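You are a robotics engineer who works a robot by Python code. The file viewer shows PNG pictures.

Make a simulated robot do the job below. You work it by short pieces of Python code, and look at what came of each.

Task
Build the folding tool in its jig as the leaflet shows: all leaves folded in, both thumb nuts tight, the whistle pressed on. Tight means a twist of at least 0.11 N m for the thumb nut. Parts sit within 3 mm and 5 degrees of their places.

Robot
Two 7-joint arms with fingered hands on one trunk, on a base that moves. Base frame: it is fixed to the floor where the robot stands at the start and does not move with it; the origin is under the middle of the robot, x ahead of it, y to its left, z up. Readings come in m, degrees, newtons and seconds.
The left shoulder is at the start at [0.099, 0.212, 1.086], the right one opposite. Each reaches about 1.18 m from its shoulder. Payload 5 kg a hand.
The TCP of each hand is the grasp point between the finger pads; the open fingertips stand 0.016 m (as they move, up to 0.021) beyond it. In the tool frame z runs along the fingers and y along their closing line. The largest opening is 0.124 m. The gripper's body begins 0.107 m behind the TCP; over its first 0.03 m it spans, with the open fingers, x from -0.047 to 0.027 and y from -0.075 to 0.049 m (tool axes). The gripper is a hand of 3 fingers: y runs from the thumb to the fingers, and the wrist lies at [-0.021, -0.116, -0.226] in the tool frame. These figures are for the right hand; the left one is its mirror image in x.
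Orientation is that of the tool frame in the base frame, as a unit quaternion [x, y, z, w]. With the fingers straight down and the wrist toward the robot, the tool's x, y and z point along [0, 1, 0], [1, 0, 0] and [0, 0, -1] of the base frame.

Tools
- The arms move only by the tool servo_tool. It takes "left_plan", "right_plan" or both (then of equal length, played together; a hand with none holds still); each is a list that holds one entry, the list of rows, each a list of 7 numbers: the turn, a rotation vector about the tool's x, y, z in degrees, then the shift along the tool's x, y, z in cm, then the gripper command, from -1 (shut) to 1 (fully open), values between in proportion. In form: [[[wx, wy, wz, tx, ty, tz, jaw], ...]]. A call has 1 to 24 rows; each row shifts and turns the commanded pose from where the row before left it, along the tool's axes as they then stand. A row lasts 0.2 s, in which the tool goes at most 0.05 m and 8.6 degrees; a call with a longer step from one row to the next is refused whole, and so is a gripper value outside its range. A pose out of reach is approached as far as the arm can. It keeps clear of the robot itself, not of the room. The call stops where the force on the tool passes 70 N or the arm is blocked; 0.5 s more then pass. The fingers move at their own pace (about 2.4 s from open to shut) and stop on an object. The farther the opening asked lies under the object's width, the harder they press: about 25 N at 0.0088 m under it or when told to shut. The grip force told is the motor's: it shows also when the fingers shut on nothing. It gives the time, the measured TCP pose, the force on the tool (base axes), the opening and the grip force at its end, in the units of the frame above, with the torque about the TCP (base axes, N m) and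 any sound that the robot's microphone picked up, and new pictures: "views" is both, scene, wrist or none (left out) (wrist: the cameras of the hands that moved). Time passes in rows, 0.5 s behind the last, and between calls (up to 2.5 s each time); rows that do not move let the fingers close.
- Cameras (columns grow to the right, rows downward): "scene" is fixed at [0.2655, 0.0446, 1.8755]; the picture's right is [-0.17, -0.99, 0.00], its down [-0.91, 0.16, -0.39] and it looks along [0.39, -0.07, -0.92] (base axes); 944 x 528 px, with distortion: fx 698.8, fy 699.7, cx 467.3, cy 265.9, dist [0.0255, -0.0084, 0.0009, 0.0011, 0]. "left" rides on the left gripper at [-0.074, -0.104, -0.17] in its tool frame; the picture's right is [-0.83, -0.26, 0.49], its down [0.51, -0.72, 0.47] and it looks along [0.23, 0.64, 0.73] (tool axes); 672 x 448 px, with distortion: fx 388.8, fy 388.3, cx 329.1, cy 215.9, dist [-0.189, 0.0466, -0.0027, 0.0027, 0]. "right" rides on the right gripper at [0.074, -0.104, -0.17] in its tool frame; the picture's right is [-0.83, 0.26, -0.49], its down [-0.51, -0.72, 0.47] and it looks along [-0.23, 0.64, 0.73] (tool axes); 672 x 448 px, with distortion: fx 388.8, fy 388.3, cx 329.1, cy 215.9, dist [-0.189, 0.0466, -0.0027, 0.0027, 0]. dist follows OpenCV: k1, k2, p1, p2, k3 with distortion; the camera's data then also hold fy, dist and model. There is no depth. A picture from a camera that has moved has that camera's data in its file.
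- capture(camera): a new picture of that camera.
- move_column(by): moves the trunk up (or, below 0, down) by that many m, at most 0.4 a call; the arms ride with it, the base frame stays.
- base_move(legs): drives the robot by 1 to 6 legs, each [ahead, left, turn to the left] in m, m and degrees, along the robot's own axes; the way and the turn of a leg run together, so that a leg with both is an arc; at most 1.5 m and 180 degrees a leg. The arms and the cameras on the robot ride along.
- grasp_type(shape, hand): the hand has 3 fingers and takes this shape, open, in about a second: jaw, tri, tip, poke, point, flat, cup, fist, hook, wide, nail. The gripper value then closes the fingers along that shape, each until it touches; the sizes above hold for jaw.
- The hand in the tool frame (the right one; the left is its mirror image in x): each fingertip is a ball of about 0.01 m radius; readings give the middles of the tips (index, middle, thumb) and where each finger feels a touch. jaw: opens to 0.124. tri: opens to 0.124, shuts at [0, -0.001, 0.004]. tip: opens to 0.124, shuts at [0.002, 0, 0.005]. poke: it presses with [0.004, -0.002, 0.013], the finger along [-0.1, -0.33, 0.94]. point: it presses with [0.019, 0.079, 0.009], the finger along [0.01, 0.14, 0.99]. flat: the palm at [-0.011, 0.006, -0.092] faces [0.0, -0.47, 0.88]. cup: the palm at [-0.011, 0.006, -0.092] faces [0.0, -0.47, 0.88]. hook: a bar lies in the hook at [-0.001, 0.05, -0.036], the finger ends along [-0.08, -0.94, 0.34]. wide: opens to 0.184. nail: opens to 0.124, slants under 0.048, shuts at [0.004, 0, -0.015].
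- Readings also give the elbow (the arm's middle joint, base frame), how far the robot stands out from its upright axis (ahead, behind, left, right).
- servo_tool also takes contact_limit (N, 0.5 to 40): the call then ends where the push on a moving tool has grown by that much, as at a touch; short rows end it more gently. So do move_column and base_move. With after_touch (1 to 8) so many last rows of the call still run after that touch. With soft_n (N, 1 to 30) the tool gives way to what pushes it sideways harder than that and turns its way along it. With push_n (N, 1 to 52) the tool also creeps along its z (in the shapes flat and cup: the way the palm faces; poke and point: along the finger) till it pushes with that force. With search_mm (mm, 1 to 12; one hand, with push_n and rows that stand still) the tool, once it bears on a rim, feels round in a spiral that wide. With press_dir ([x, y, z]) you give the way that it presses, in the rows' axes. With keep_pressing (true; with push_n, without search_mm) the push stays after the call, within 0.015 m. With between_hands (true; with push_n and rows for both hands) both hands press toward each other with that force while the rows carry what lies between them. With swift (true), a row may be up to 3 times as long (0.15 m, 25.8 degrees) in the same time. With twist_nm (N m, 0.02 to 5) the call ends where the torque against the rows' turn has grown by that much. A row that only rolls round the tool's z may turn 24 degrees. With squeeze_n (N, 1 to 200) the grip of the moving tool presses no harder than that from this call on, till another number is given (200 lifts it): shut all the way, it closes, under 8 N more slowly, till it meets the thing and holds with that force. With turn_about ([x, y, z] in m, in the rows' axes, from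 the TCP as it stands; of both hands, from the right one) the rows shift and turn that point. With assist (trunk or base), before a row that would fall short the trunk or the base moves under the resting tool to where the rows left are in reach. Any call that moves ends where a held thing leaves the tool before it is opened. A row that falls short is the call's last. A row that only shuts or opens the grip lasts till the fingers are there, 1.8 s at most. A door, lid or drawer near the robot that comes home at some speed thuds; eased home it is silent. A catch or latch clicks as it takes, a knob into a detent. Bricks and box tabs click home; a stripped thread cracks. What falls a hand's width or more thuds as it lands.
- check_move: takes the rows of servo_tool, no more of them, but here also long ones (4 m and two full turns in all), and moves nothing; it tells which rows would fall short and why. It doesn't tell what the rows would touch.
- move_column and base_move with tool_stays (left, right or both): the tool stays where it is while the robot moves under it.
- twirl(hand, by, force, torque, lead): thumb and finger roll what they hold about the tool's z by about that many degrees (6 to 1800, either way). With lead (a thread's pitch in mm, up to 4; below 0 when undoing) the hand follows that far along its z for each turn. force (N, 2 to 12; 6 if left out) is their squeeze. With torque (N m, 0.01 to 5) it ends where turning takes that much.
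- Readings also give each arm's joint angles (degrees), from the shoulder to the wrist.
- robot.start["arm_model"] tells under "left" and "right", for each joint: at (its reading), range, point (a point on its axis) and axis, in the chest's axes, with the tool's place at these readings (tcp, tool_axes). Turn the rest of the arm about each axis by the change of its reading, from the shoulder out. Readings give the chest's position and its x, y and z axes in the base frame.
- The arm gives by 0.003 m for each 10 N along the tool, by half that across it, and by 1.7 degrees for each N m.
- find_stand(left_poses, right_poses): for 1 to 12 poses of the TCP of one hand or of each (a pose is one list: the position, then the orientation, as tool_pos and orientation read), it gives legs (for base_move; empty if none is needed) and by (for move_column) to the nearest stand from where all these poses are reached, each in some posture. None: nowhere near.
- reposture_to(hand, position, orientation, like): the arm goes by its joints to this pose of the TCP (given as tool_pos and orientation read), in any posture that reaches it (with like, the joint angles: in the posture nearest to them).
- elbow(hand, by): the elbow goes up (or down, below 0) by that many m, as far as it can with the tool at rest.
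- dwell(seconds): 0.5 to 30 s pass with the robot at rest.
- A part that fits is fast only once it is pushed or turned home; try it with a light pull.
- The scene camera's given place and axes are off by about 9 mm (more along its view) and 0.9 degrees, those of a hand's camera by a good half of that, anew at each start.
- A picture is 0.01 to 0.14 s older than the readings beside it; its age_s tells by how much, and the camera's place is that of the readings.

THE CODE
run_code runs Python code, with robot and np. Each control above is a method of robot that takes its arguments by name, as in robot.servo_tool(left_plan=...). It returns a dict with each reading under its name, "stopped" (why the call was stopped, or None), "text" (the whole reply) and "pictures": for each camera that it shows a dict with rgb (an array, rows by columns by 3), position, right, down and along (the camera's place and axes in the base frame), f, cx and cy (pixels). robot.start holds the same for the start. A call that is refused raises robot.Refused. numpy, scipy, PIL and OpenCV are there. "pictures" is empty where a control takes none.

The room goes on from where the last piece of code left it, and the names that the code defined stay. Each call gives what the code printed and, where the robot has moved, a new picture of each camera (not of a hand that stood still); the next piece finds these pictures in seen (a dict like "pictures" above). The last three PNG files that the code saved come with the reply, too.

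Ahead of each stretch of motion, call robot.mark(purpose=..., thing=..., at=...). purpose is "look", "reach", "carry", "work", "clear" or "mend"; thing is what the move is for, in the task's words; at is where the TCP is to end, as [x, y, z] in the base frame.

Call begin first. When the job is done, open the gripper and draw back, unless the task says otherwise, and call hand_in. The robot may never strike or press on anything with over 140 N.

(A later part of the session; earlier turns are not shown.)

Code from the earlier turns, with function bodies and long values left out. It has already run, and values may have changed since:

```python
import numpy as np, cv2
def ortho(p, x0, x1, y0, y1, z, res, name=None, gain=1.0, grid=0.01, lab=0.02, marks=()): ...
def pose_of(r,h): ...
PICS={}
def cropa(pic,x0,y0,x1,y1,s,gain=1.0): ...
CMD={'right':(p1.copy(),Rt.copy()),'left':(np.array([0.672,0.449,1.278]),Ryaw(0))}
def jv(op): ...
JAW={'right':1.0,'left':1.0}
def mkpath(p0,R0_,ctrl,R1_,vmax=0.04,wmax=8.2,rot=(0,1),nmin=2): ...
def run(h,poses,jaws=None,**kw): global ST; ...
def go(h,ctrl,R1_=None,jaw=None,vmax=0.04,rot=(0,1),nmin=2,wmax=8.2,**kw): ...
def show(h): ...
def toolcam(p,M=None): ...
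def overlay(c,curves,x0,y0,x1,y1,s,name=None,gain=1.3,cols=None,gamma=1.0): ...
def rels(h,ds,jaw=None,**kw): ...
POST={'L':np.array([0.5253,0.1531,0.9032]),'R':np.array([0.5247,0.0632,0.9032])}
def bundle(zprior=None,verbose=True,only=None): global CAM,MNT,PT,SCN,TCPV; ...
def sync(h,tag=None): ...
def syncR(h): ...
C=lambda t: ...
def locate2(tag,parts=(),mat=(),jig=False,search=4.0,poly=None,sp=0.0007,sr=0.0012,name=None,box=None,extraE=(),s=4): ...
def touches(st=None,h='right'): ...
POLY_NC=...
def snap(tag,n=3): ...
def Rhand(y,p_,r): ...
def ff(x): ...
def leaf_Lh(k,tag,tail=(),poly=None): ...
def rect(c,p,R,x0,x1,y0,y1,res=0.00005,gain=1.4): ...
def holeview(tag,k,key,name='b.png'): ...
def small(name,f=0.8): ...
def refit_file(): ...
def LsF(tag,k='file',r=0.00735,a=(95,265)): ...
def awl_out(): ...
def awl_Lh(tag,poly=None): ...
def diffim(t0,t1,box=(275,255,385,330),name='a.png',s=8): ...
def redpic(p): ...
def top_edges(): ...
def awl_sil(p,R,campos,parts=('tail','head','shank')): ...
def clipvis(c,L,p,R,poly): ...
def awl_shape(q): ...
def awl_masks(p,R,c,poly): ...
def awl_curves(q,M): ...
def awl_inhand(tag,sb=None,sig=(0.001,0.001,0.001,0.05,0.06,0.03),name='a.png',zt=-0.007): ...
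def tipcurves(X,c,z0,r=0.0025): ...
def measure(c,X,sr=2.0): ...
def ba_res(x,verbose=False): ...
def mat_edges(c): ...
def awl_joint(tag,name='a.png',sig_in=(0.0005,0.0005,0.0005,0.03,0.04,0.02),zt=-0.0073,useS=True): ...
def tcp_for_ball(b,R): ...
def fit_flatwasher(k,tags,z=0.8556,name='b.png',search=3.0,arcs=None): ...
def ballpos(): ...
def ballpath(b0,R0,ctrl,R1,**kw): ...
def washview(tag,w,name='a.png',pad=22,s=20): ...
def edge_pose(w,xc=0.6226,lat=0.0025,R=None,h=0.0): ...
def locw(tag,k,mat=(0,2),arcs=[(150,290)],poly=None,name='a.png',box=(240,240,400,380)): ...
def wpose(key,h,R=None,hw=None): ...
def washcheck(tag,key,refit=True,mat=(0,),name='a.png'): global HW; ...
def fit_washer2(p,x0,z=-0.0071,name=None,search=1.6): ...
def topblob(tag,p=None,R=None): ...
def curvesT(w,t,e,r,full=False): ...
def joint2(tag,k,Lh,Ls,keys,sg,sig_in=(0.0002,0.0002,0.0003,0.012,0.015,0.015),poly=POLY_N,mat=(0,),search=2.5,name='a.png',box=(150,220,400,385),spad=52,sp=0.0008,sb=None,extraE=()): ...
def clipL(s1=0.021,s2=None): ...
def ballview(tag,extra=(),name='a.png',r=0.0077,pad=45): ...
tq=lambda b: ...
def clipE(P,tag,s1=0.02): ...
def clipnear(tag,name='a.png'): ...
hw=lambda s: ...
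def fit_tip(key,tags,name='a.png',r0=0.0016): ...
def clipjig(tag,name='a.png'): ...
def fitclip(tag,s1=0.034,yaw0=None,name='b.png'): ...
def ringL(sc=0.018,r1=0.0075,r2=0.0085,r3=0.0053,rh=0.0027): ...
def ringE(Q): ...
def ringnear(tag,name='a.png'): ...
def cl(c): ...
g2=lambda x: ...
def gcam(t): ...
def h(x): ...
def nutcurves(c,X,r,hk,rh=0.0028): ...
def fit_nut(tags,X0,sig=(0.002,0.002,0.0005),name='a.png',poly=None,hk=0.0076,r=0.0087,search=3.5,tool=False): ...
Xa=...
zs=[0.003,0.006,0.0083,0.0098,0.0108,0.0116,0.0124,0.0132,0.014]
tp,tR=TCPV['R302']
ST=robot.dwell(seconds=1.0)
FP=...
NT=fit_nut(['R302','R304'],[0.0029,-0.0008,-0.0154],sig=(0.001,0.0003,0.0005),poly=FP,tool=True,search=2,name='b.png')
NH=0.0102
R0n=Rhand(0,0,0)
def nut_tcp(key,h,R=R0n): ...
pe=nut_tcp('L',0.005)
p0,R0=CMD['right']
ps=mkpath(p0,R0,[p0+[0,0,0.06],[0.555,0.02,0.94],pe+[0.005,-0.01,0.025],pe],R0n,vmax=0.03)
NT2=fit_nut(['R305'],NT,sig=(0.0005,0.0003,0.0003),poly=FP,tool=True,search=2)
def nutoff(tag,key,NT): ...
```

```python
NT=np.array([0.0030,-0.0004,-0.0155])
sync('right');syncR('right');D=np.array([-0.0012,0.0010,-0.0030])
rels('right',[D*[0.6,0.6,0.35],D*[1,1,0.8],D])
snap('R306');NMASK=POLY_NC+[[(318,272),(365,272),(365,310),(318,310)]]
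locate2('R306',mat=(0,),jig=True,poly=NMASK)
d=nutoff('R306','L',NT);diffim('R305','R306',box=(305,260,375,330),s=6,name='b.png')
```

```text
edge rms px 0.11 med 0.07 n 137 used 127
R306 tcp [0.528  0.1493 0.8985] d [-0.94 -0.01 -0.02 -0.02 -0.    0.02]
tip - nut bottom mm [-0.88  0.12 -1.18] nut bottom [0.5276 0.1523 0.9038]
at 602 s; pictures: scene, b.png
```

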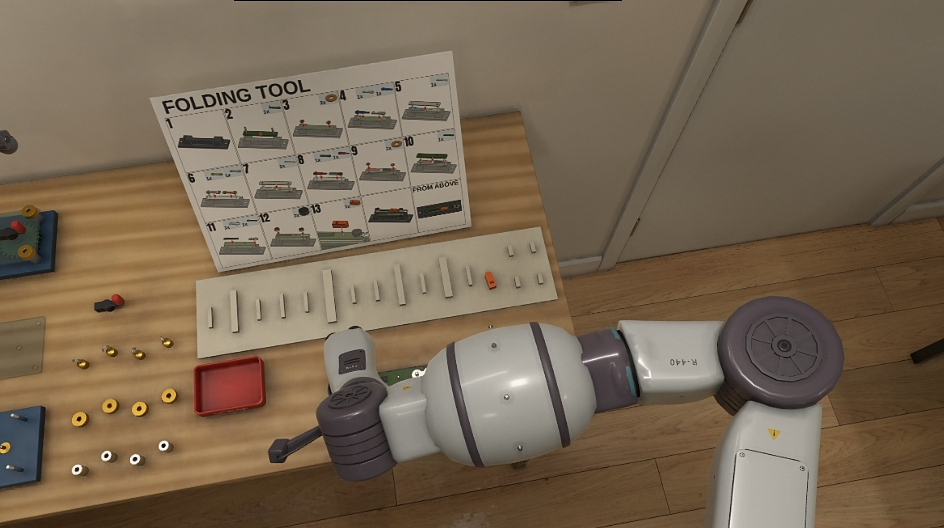

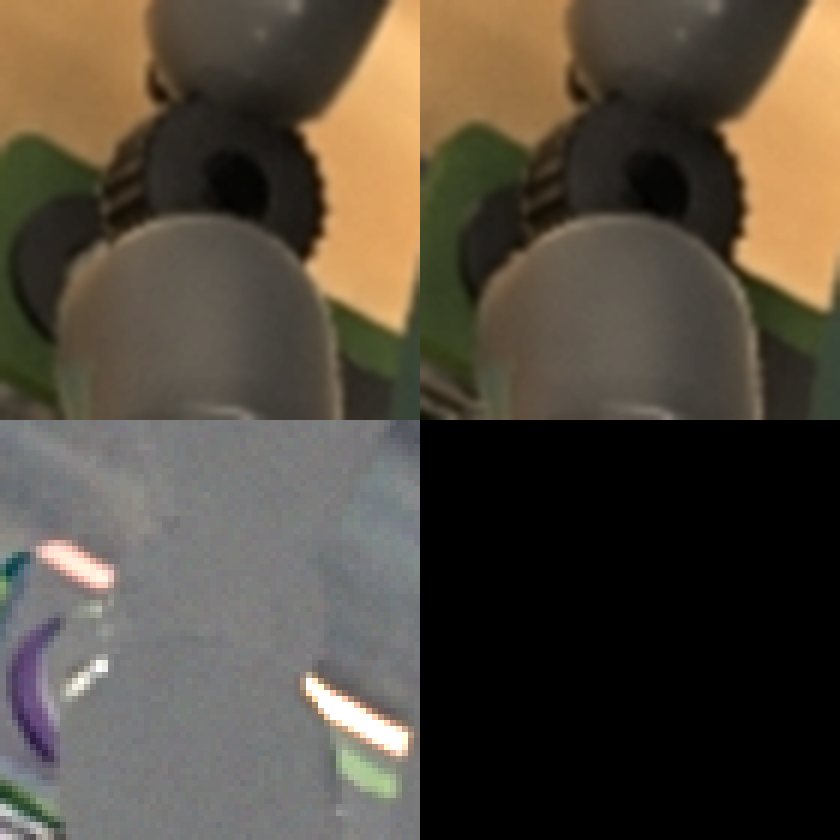

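```python
o=(-0.0008,0.0001)
rels('right',[(*o,-0.0003),(*o,-0.001),(*o,-0.0017),(*o,-0.0024),(*o,-0.0031),(*o,-0.0038),(*o,-0.0046),(*o,-0.0054)],contact_limit=1.5)
show('right');snap('R307');print(touches())
locate2('R307',mat=(0,),jig=True,poly=NMASK)
NT3=fit_nut(['R307'],NT,sig=(0.0005,0.0003,0.001),poly=FP,tool=True,search=2.5);print(NT3)
d=nutoff('R307','L',NT3);diffim('R306','R307',box=(305,260,375,330),s=6,name='b.png')
```

```text
!! stopped in row 7 (right hand): the force on the tool changed by as much as was asked; the commanded pose now lies on the row's line, as far along as the tool got []
t 604.2 right [0.527  0.1495 0.8967] -cmd mm [1.5 0.7 2.6] ypr [0.   0.24 0.08] F [-0.4, 0.6, 0.5] T [0.03, 0.03, 0.01] open 0.0122 grip 6.6
   q [122.9, 30.2, -99.4, 122.8, 49.6, -85.1, 97.0] elbow [0.3962, -0.3093, 1.1865] tips [[0.0053, 0.0154, -0.0147], [-0.0131, -0.004, -0.072], [0.0034, -0.0174, -0.0174]]
    ['right_touch: [[0.0042, 0.0085, -0.0148], -, [0.0039, -0.0085, -0.0141]]', "right joints allow a turn about the tool's z of: [80.0, -250.0]", "stopped in row 7 (right hand): the force on the tool changed by as much as was asked; the commanded pose now lies on the row's line, as far along as the tool got"]
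[array([ 0.0042,  0.0085, -0.0148]), None, array([ 0.0039, -0.0085, -0.0141])]
edge rms px 0.12 med 0.10 n 136 used 130
R307 tcp [0.5267 0.1499 0.8968] d [-0.29  0.38  0.07 -0.03 -0.02  0.04]
edge rms px 0.25 med 0.21 n 35 used 30
[ 0.0035 -0.0003 -0.0161]
tip - nut bottom mm [ 0.3  -0.93 -0.06] nut bottom [0.5264 0.1533 0.9027]
at 604 s; pictures: scene, a.png, b.png
```

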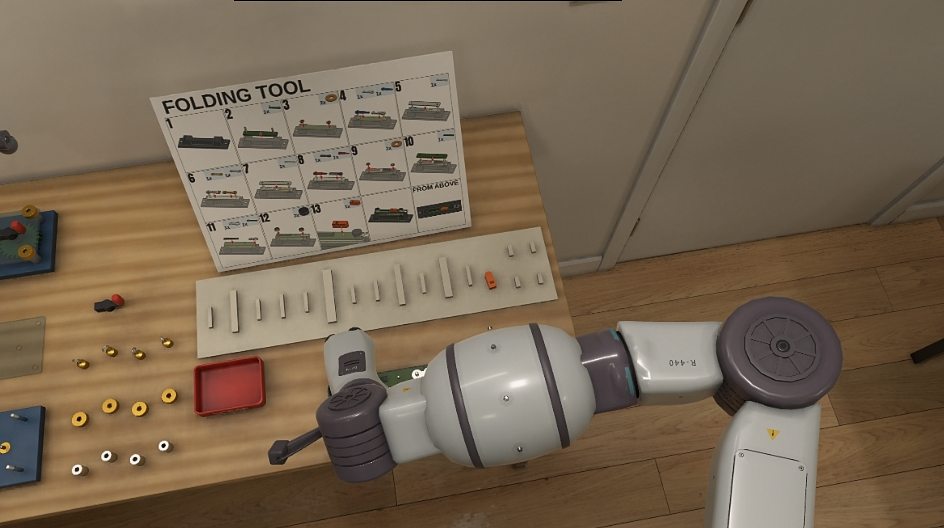

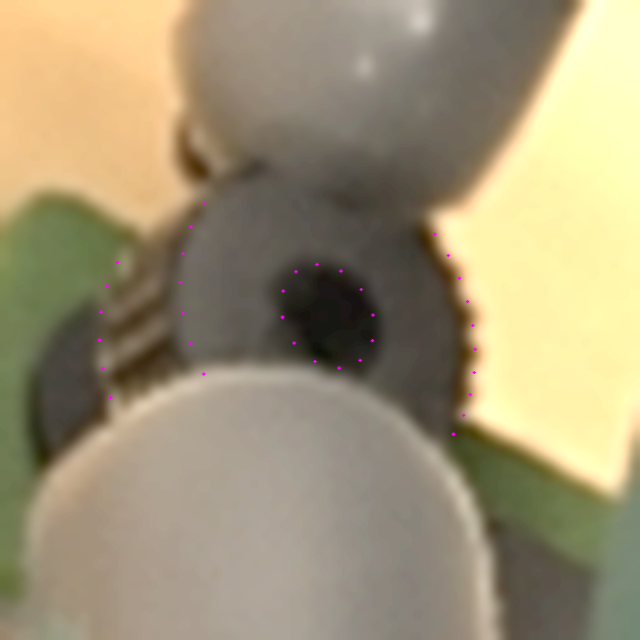

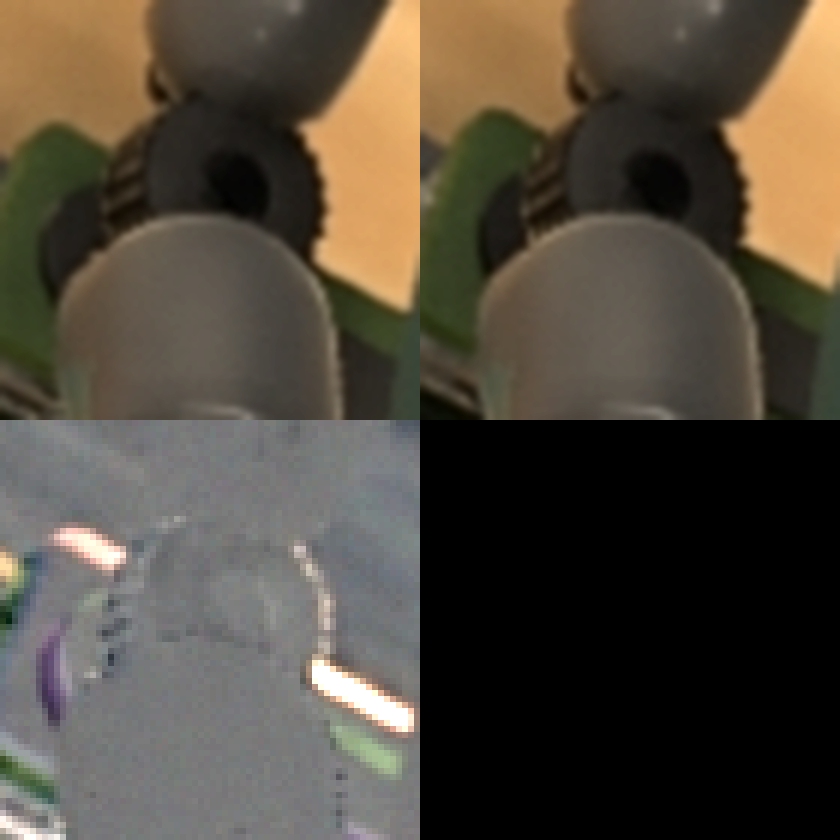

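```python
robot.mark(purpose='work',thing='thumb nut',at=[0.527,0.1494,0.890])
sync('right')
rels('right',[(0.0001,-0.0003,0),(0.0002,-0.0005,0),(0.0002,-0.0005,0),(0.0002,-0.0005,0),(0.0002,-0.0005,0)],push_n=2.0)
show('right');snap('R308');print(touches())
locate2('R308',mat=(0,),jig=True,poly=NMASK)
NT3=fit_nut(['R308'],[0.003,-0.0004,-0.0158],sig=(0.0003,0.0002,0.001),poly=FP,tool=True,search=2.5);print(NT3)
d=nutoff('R308','L',NT3);diffim('R307','R308',box=(305,260,375,330),s=6,name='b.png')
```

```text
t 605.4 right [0.5258 0.15   0.8943] -cmd mm [-1.4  1.  -2.4] ypr [0.   0.24 0.08] F [-1.0, 0.7, -0.9] T [-0.05, 0.04, -0.03] open 0.012 grip 6.3
   q [122.6, 30.3, -99.6, 122.9, 49.2, -85.1, 97.1] elbow [0.3982, -0.3109, 1.1853] tips [[0.0053, 0.0154, -0.0147], [-0.0131, -0.004, -0.072], [0.0034, -0.0174, -0.0174]]
    ['left_mean force: [0.04, -0.12, -0.04]', 'right_mean force: [0.08, 0.49, 0.07]', 'right_touch: [[0.003, 0.0082, -0.0133], -, [0.0047, -0.0076, -0.0149]]', "right joints allow a turn about the tool's z of: [80.0, -250.0]"]
[array([ 0.003 ,  0.0082, -0.0133]), None, array([ 0.0047, -0.0076, -0.0149])]
edge rms px 0.12 med 0.10 n 134 used 124
R308 tcp [0.5262 0.1491 0.8937] d [ 0.42 -0.92 -0.64 -0.07  0.    0.06]
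edge rms px 0.27 med 0.26 n 36 used 31
[ 0.0033 -0.0003 -0.0152]
tip - nut bottom mm [ 0.8  -0.02  3.91] nut bottom [0.5259 0.1524 0.8987]
at 605 s; pictures: scene, right, a.png, b.png
```

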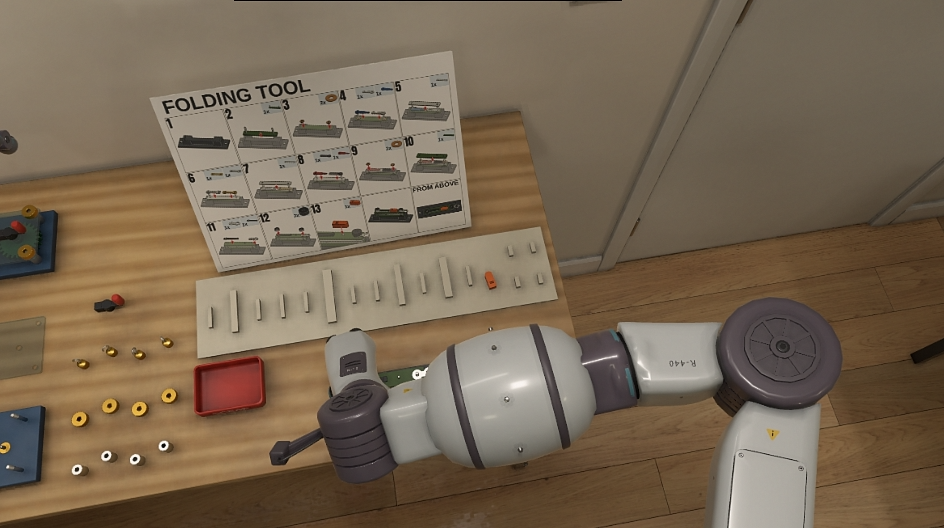

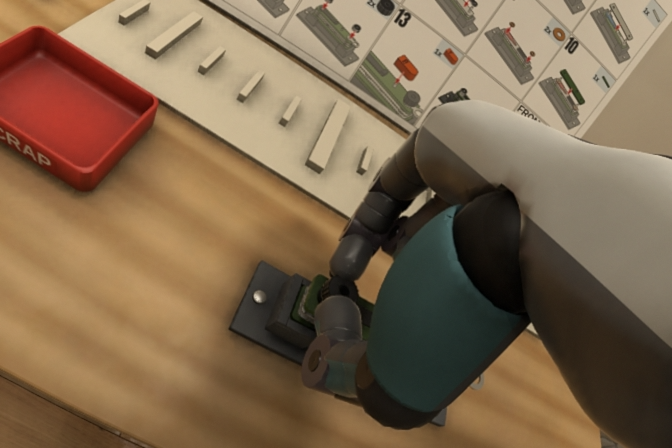

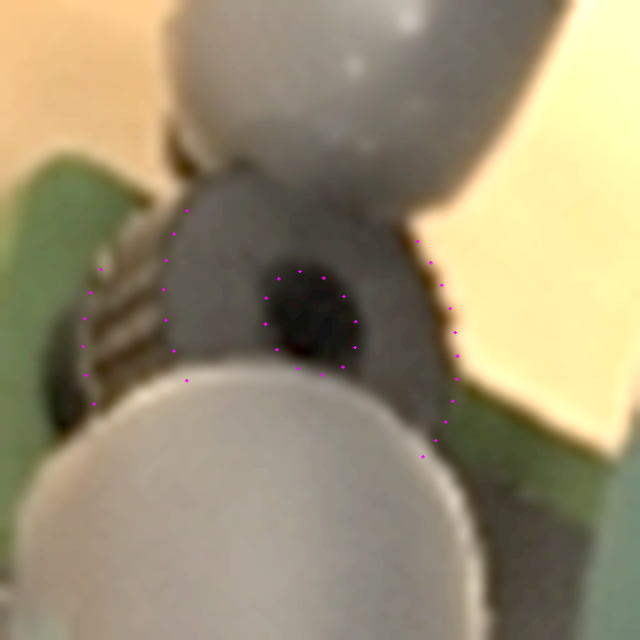

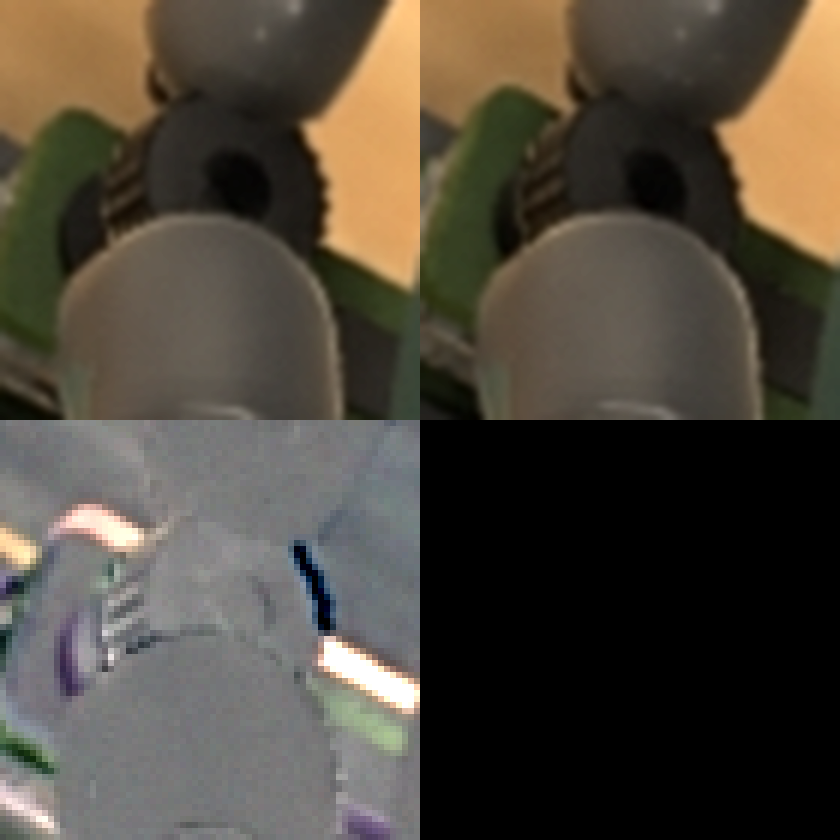

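```python
import inspect
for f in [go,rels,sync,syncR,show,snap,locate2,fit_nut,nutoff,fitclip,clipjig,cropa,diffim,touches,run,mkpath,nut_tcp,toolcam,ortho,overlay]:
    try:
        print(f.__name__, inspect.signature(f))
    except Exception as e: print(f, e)
print(ST['text'])
print(CMD, JAW)
```

```text
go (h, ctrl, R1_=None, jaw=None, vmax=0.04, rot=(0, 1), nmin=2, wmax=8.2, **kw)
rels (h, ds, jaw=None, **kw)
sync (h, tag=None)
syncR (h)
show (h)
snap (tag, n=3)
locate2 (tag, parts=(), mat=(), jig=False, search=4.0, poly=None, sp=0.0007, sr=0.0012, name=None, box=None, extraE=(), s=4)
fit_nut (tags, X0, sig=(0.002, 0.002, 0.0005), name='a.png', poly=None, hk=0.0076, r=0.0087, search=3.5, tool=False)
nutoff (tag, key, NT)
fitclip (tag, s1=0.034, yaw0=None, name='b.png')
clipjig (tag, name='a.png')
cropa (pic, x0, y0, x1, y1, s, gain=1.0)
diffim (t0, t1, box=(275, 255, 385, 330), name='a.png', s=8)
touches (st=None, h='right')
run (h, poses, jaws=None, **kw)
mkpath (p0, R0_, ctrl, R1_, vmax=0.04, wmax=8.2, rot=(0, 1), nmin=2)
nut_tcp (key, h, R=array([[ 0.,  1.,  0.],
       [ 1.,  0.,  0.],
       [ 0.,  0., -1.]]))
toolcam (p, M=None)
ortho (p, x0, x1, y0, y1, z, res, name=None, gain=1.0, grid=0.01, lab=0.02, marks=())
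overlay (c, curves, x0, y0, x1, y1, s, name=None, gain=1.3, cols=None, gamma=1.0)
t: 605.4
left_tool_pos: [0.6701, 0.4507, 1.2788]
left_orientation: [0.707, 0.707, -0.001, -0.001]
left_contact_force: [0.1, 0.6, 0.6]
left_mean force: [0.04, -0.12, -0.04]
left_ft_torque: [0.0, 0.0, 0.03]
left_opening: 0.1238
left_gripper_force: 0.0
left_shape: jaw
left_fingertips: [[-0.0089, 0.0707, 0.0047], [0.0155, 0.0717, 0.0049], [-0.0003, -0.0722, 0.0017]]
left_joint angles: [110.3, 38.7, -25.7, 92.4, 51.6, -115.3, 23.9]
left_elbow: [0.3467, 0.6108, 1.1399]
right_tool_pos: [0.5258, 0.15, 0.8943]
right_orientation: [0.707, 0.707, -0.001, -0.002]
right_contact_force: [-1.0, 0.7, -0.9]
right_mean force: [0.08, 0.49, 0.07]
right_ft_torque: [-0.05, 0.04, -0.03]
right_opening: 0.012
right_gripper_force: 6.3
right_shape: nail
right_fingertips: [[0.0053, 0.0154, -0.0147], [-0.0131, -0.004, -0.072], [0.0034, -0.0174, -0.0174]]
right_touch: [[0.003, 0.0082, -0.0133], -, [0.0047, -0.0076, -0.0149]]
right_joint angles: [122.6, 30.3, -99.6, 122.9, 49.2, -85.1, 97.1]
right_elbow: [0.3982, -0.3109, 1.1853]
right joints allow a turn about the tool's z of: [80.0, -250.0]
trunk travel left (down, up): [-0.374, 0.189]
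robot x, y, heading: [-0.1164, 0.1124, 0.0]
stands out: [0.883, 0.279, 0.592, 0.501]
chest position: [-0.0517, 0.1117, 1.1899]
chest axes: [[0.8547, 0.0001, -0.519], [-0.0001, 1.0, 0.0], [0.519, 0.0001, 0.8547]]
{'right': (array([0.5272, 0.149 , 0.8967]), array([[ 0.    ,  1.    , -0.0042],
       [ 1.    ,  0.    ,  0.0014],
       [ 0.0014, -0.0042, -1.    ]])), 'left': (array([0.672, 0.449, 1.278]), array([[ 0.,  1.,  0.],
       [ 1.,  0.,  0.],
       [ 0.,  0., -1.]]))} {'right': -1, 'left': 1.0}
at 605 s; pictures: none, as the robot has not moved
```

```python
from PIL import Image
snap('309')
print([k for k in PICS.keys()][-6:])
def topil(a):
    return a if isinstance(a,Image.Image) else Image.fromarray(np.clip(a,0,255).astype(np.uint8))
p=PICS['R309'] if 'R309' in PICS else None
print(type(p), p.keys() if hasattr(p,'keys') else None)
topil(p['rgb']).resize((1344,896),Image.LANCZOS).save('a.png')
topil(cropa(p,260,220,440,350,8)).save('b.png')
```

```text
['R307', 'SR307', 'R308', 'SR308', '309', 'S309']
<class 'NoneType'> None
Traceback (most recent call last):
  File "code451", line 8, in <module>
    topil(p['rgb']).resize((1344,896),Image.LANCZOS).save('a.png')
          ~^^^^^^^
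TypeError: 'NoneType' object is not subscriptable
at 605 s; pictures: none, as the robot has not moved
```

```python
snap('R309')
print([k for k in PICS.keys()][-4:])
p=PICS['R309']
topil(p['rgb']).resize((1344,896),Image.LANCZOS).save('a.png')
topil(cropa(p,260,220,440,350,8)).save('b.png')
```

```text
['309', 'S309', 'R309', 'SR309']
at 605 s; pictures: a.png, b.png
```

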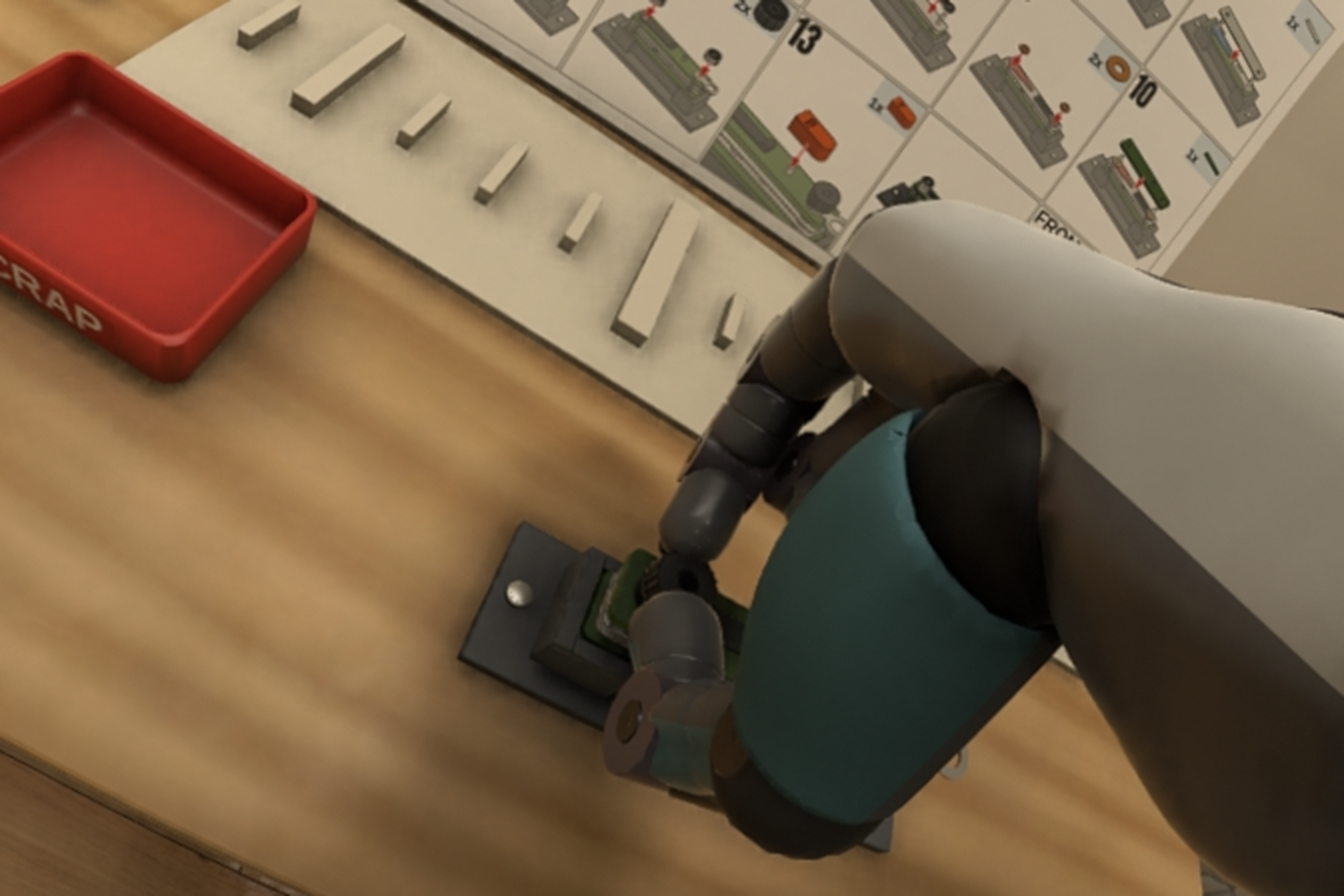

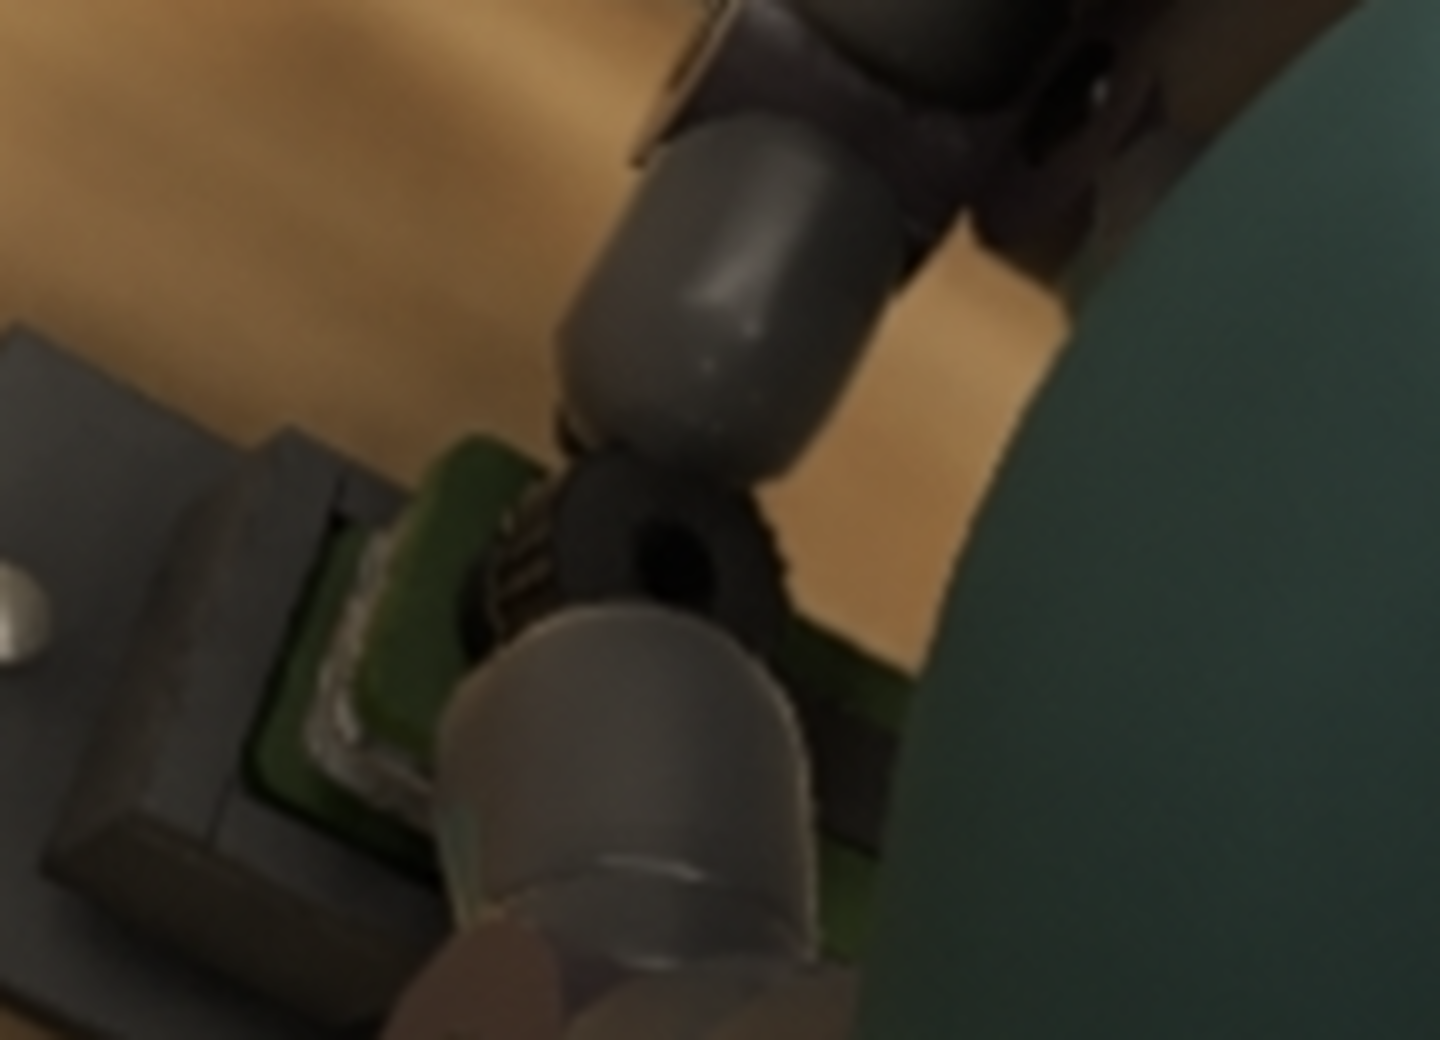

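```python
robot.mark(purpose='work',thing='thumb nut',at=[0.5265,0.150,0.892])
sync('right')
print(CMD['right'][0])
rels('right',[[0.0003,0,0],[0.0006,0,0],[0.0006,0,0],[0.0006,0,0],[0.0006,0,0],[0.0006,0,0]],jaw=-1,push_n=2)
show('right'); print(ST['text'][:300]); print(ST.get('stopped'))
snap('R310')
diffim('R309','R310')
```

```text
[0.5258 0.15   0.8943]
t 606.9 right [0.5274 0.1506 0.8933] -cmd mm [ 1.   0.6 -1. ] ypr [0.   0.08 0.08] F [-1.0, 0.6, 1.6] T [0.04, -0.01, 0.02] open 0.0123 grip 6.1
   q [122.5, 30.3, -99.5, 122.8, 49.0, -85.0, 97.0] elbow [0.3954, -0.3116, 1.181] tips [[0.0053, 0.0154, -0.0147], [-0.0131, -0.004, -0.072], [0.0034, -0.0174, -0.0174]]
    ['left_mean force: [-0.14, -0.04, -0.13]', 'right_mean force: [-1.49, 0.3, 2.58]', 'right_touch: [[0.0042, 0.0078, -0.0159], -, [0.0042, -0.0097, -0.0144]]', "right joints allow a turn about the tool's z of: [80.0, -250.0]"]
t: 606.9
left_tool_pos: [0.6697, 0.4506, 1.279]
left_orientation: [0.707, 0.707, -0.001, 0.0]
left_contact_force: [-0.3, 0.1, 0.2]
left_mean force: [-0.14, -0.04, -0.13]
left_ft_torque: [0.0, -0.03, -0.02]
left_opening: 0.1238
left_gripper_force: 0.1
left_shape: jaw
left_fingertips: [[-0.0089, 0.070
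None
at 607 s; pictures: scene, a.png
```

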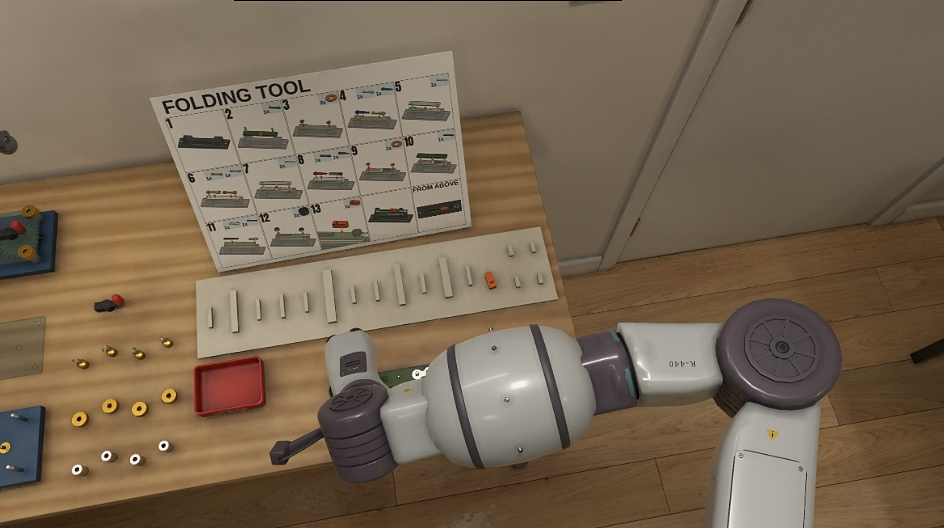

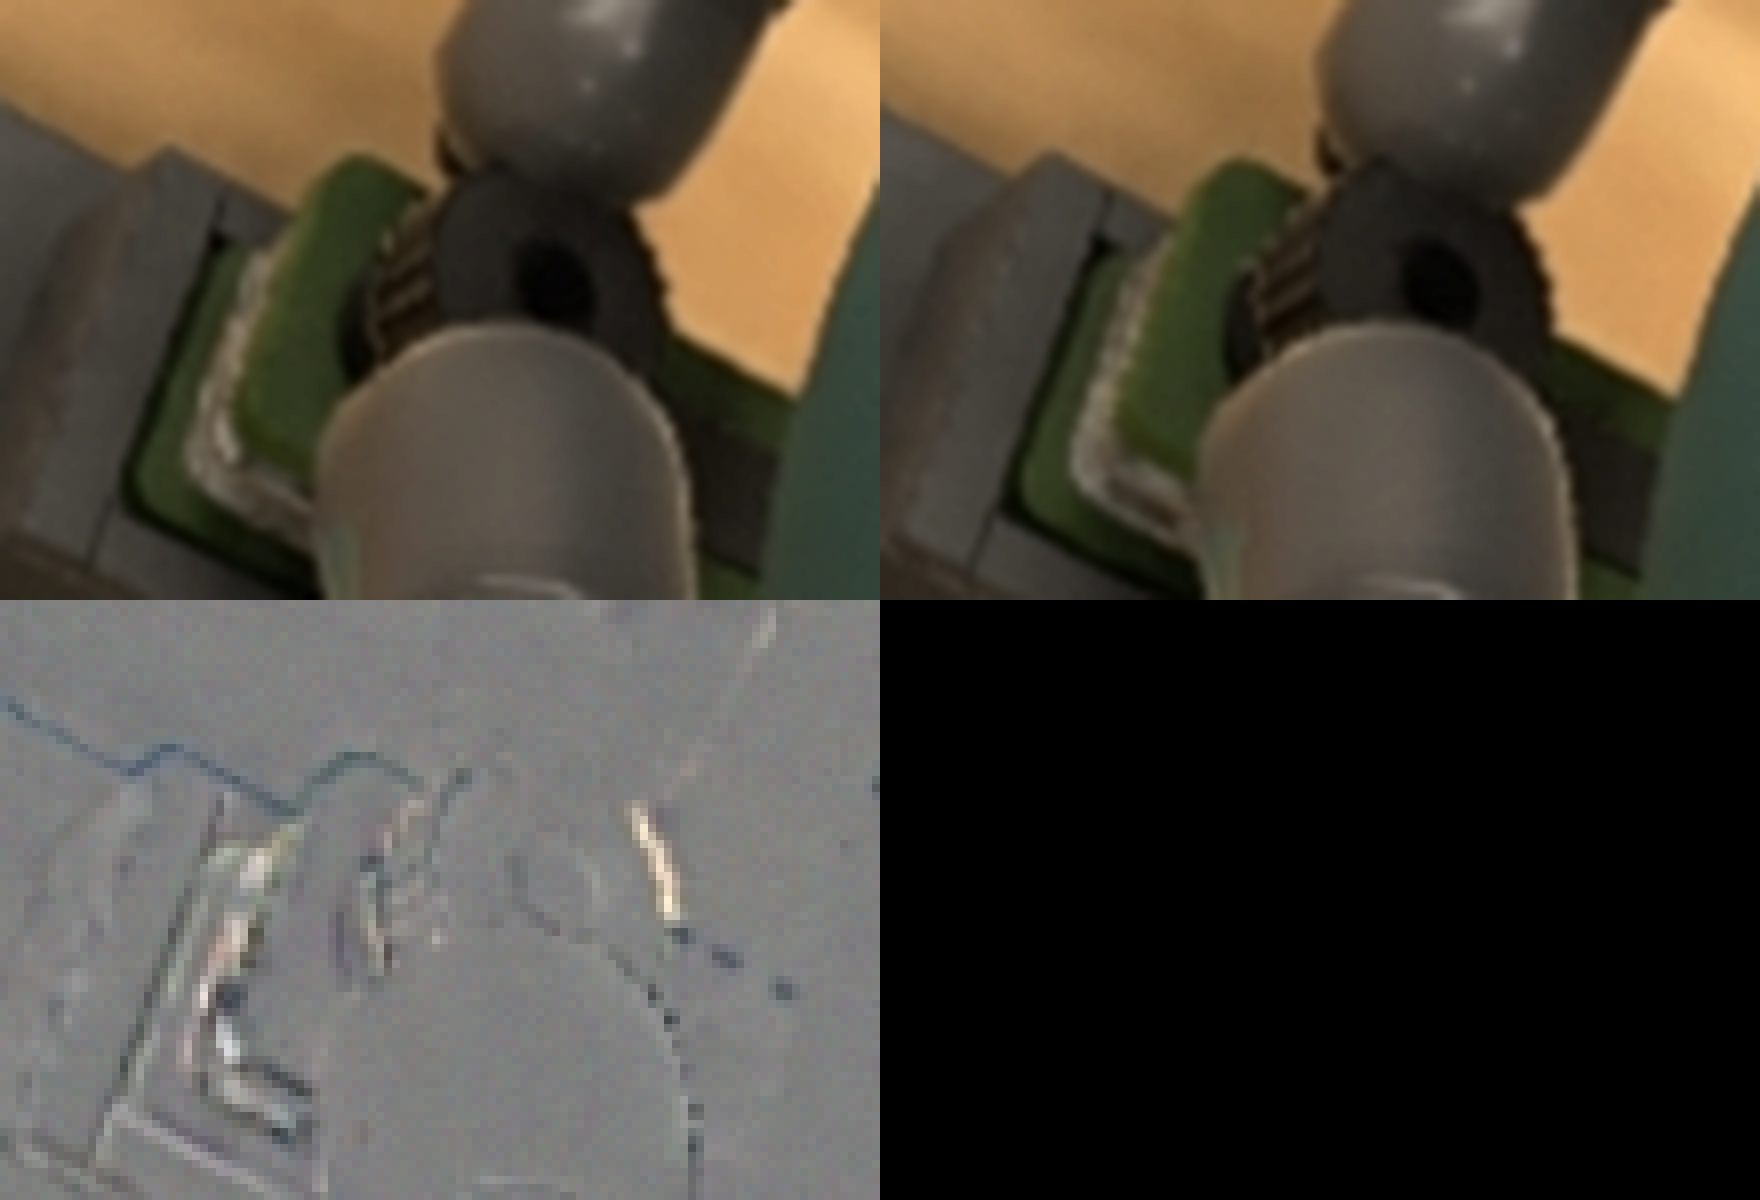

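```python
r=robot.twirl(hand='right',by=360,force=5,torque=0.04,lead=0.8)
ST=r
print(r['text'])
snap('R311')
diffim('R310','R311')
```

```text
t: 627.4
left_tool_pos: [0.6701, 0.4506, 1.2788]
left_orientation: [0.707, 0.707, -0.001, 0.0]
left_contact_force: [1.0, 0.3, 0.4]
left_ft_torque: [-0.04, 0.02, 0.03]
left_opening: 0.1238
left_gripper_force: 0.1
left_shape: jaw
left_fingertips: [[-0.0089, 0.0707, 0.0047], [0.0155, 0.0717, 0.0049], [-0.0003, -0.0722, 0.0017]]
left_joint angles: [110.3, 38.7, -25.7, 92.4, 51.7, -115.3, 23.9]
left_elbow: [0.3467, 0.6108, 1.1399]
right_tool_pos: [0.528, 0.1493, 0.8914]
right_orientation: [0.707, 0.707, -0.001, -0.002]
right_contact_force: [-0.1, 0.9, 0.0]
right_ft_torque: [-0.02, 0.03, 0.02]
right_opening: 0.0178
right_gripper_force: 0.1
right_shape: nail
right_fingertips: [[0.011, 0.0186, -0.0153], [-0.0127, -0.0036, -0.0622], [-0.0017, -0.019, -0.0178]]
right_joint angles: [122.3, 30.3, -99.6, 122.7, 48.9, -85.0, 97.0]
right_elbow: [0.3963, -0.3129, 1.181]
trunk travel left (down, up): [-0.374, 0.189]
robot x, y, heading: [-0.1164, 0.1124, 0.0]
stands out: [0.883, 0.279, 0.592, 0.501]
chest position: [-0.0517, 0.1116, 1.1899]
chest axes: [[0.8548, 0.0001, -0.519], [-0.0001, 1.0, 0.0], [0.519, 0.0, 0.8548]]
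fingers rolled: 358.0
strokes: 10
at 627 s; pictures: scene, right, a.png
```

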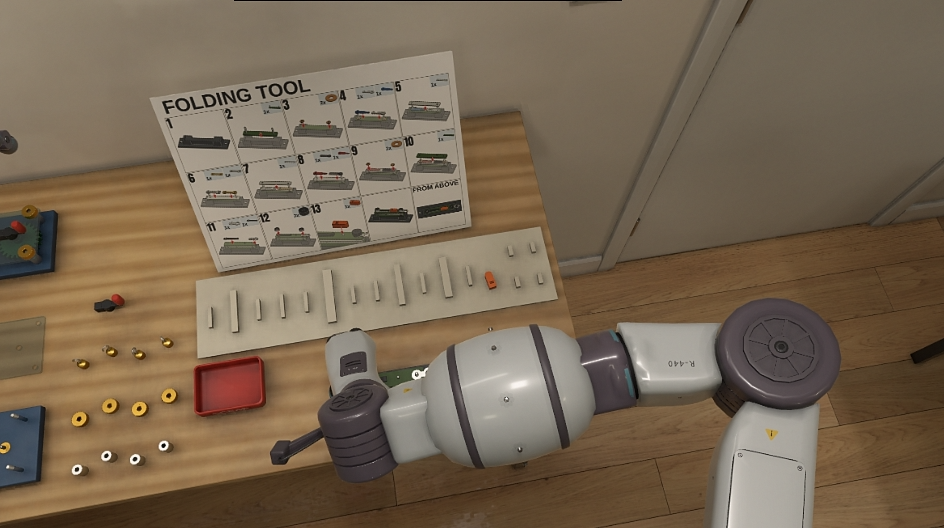

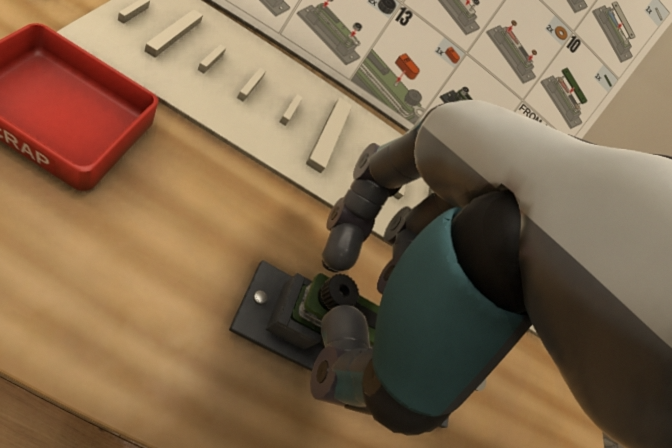

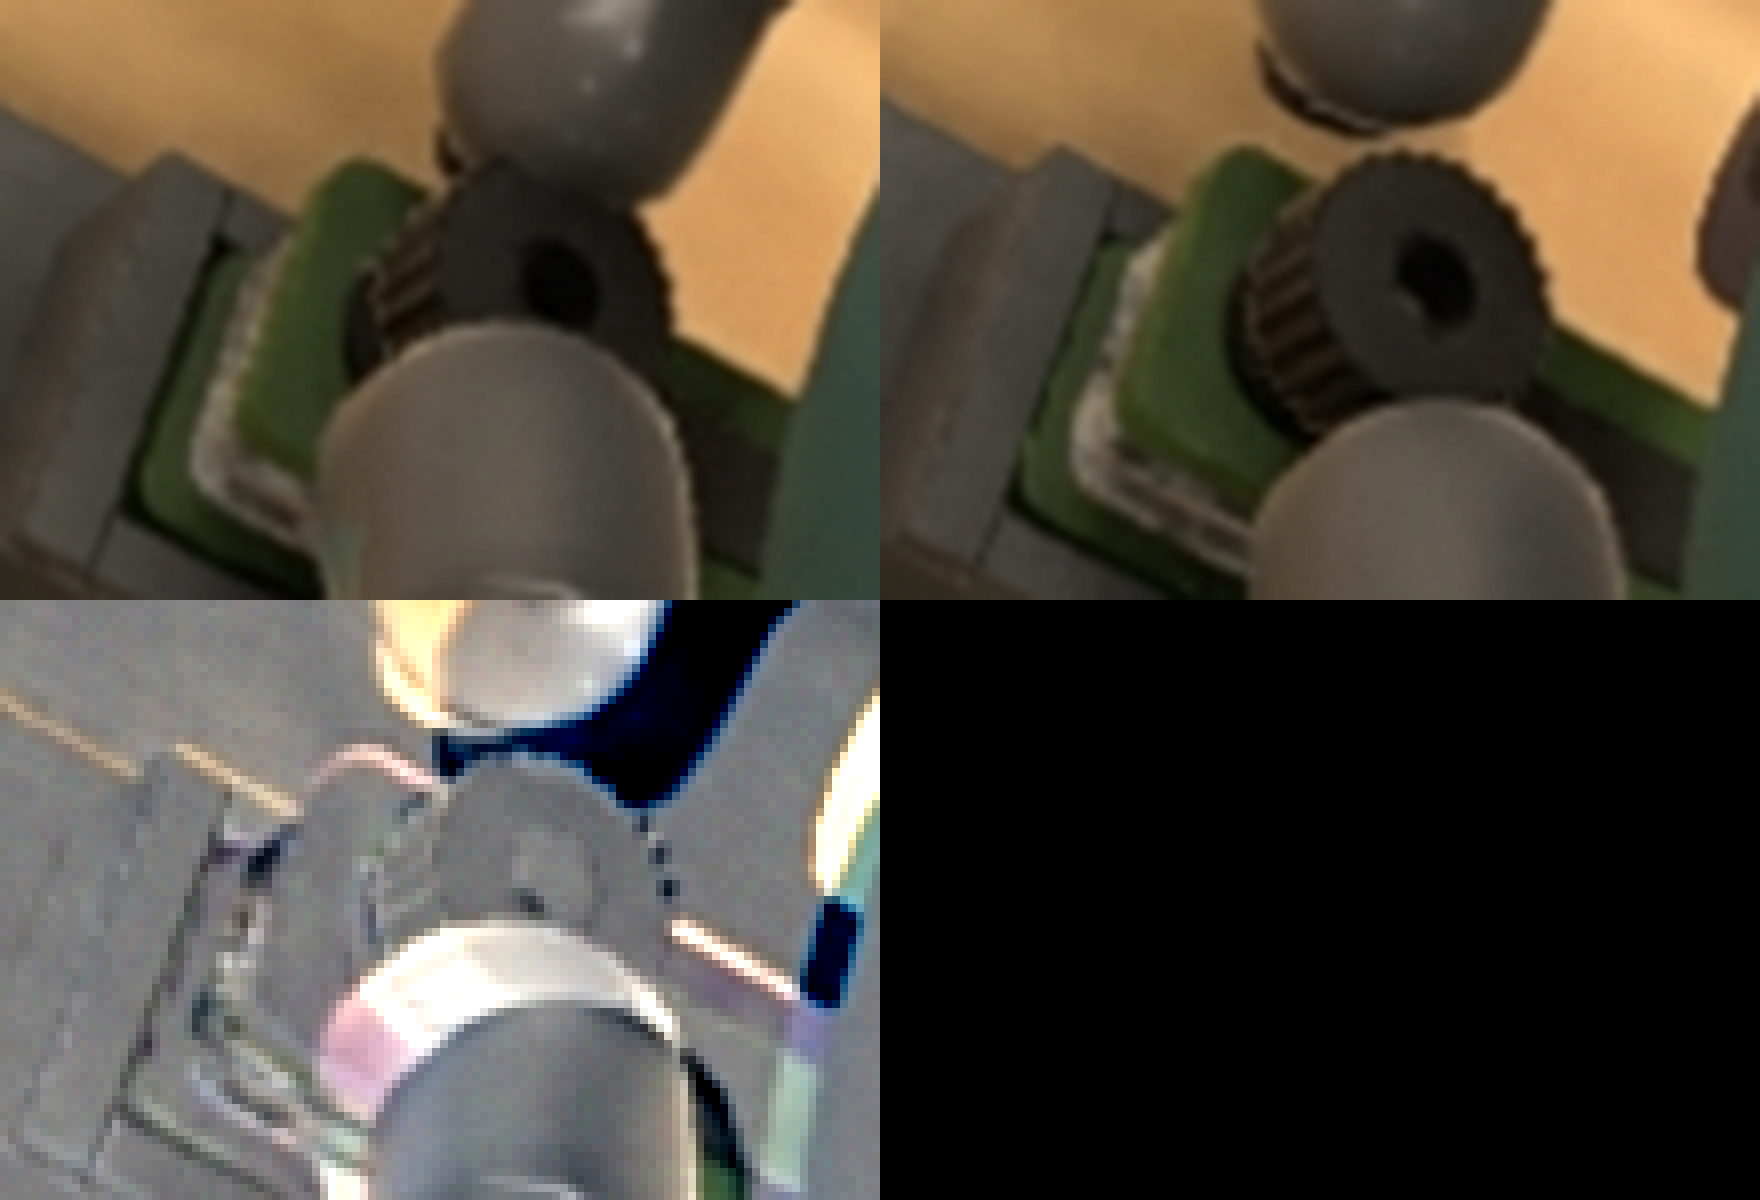

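```python
print(NMASK); print(FP)
for t in ['R310','R311']:
    locate2(t,mat=(0,),jig=True,poly=NMASK,name='b.png')
    print(t,TCPV[t][0] if isinstance(TCPV[t],tuple) else TCPV[t])
```

```text
[[(324, 270), (330, 250), (345, 220), (385, 160), (420, 120), (430, 95), (672, 95), (672, 448), (440, 448), (395, 420), (355, 408), (300, 388), (300, 355), (314, 335), (314, 305), (322, 294), (334, 289), (326, 282)], [(318, 272), (365, 272), (365, 310), (318, 310)]]
[[(312, 330), (316, 310), (326, 300), (340, 297), (352, 301), (360, 312), (364, 330), (364, 380), (312, 380)], [(328, 262), (333, 275), (344, 280), (354, 281), (364, 274), (372, 255), (340, 240)]]
edge rms px 0.11 med 0.08 n 132 used 124
R310 tcp [0.5269 0.1492 0.8927] d [-0.46 -1.44 -0.58 -0.06  0.02  0.05]
R310 [0.5269 0.1492 0.8927]
edge rms px 0.14 med 0.11 n 134 used 124
R311 tcp [0.5273 0.1491 0.8912] d [-0.72 -0.2  -0.24 -0.07 -0.01  0.05]
R311 [0.5273 0.1491 0.8912]
at 627 s; pictures: b.png
```

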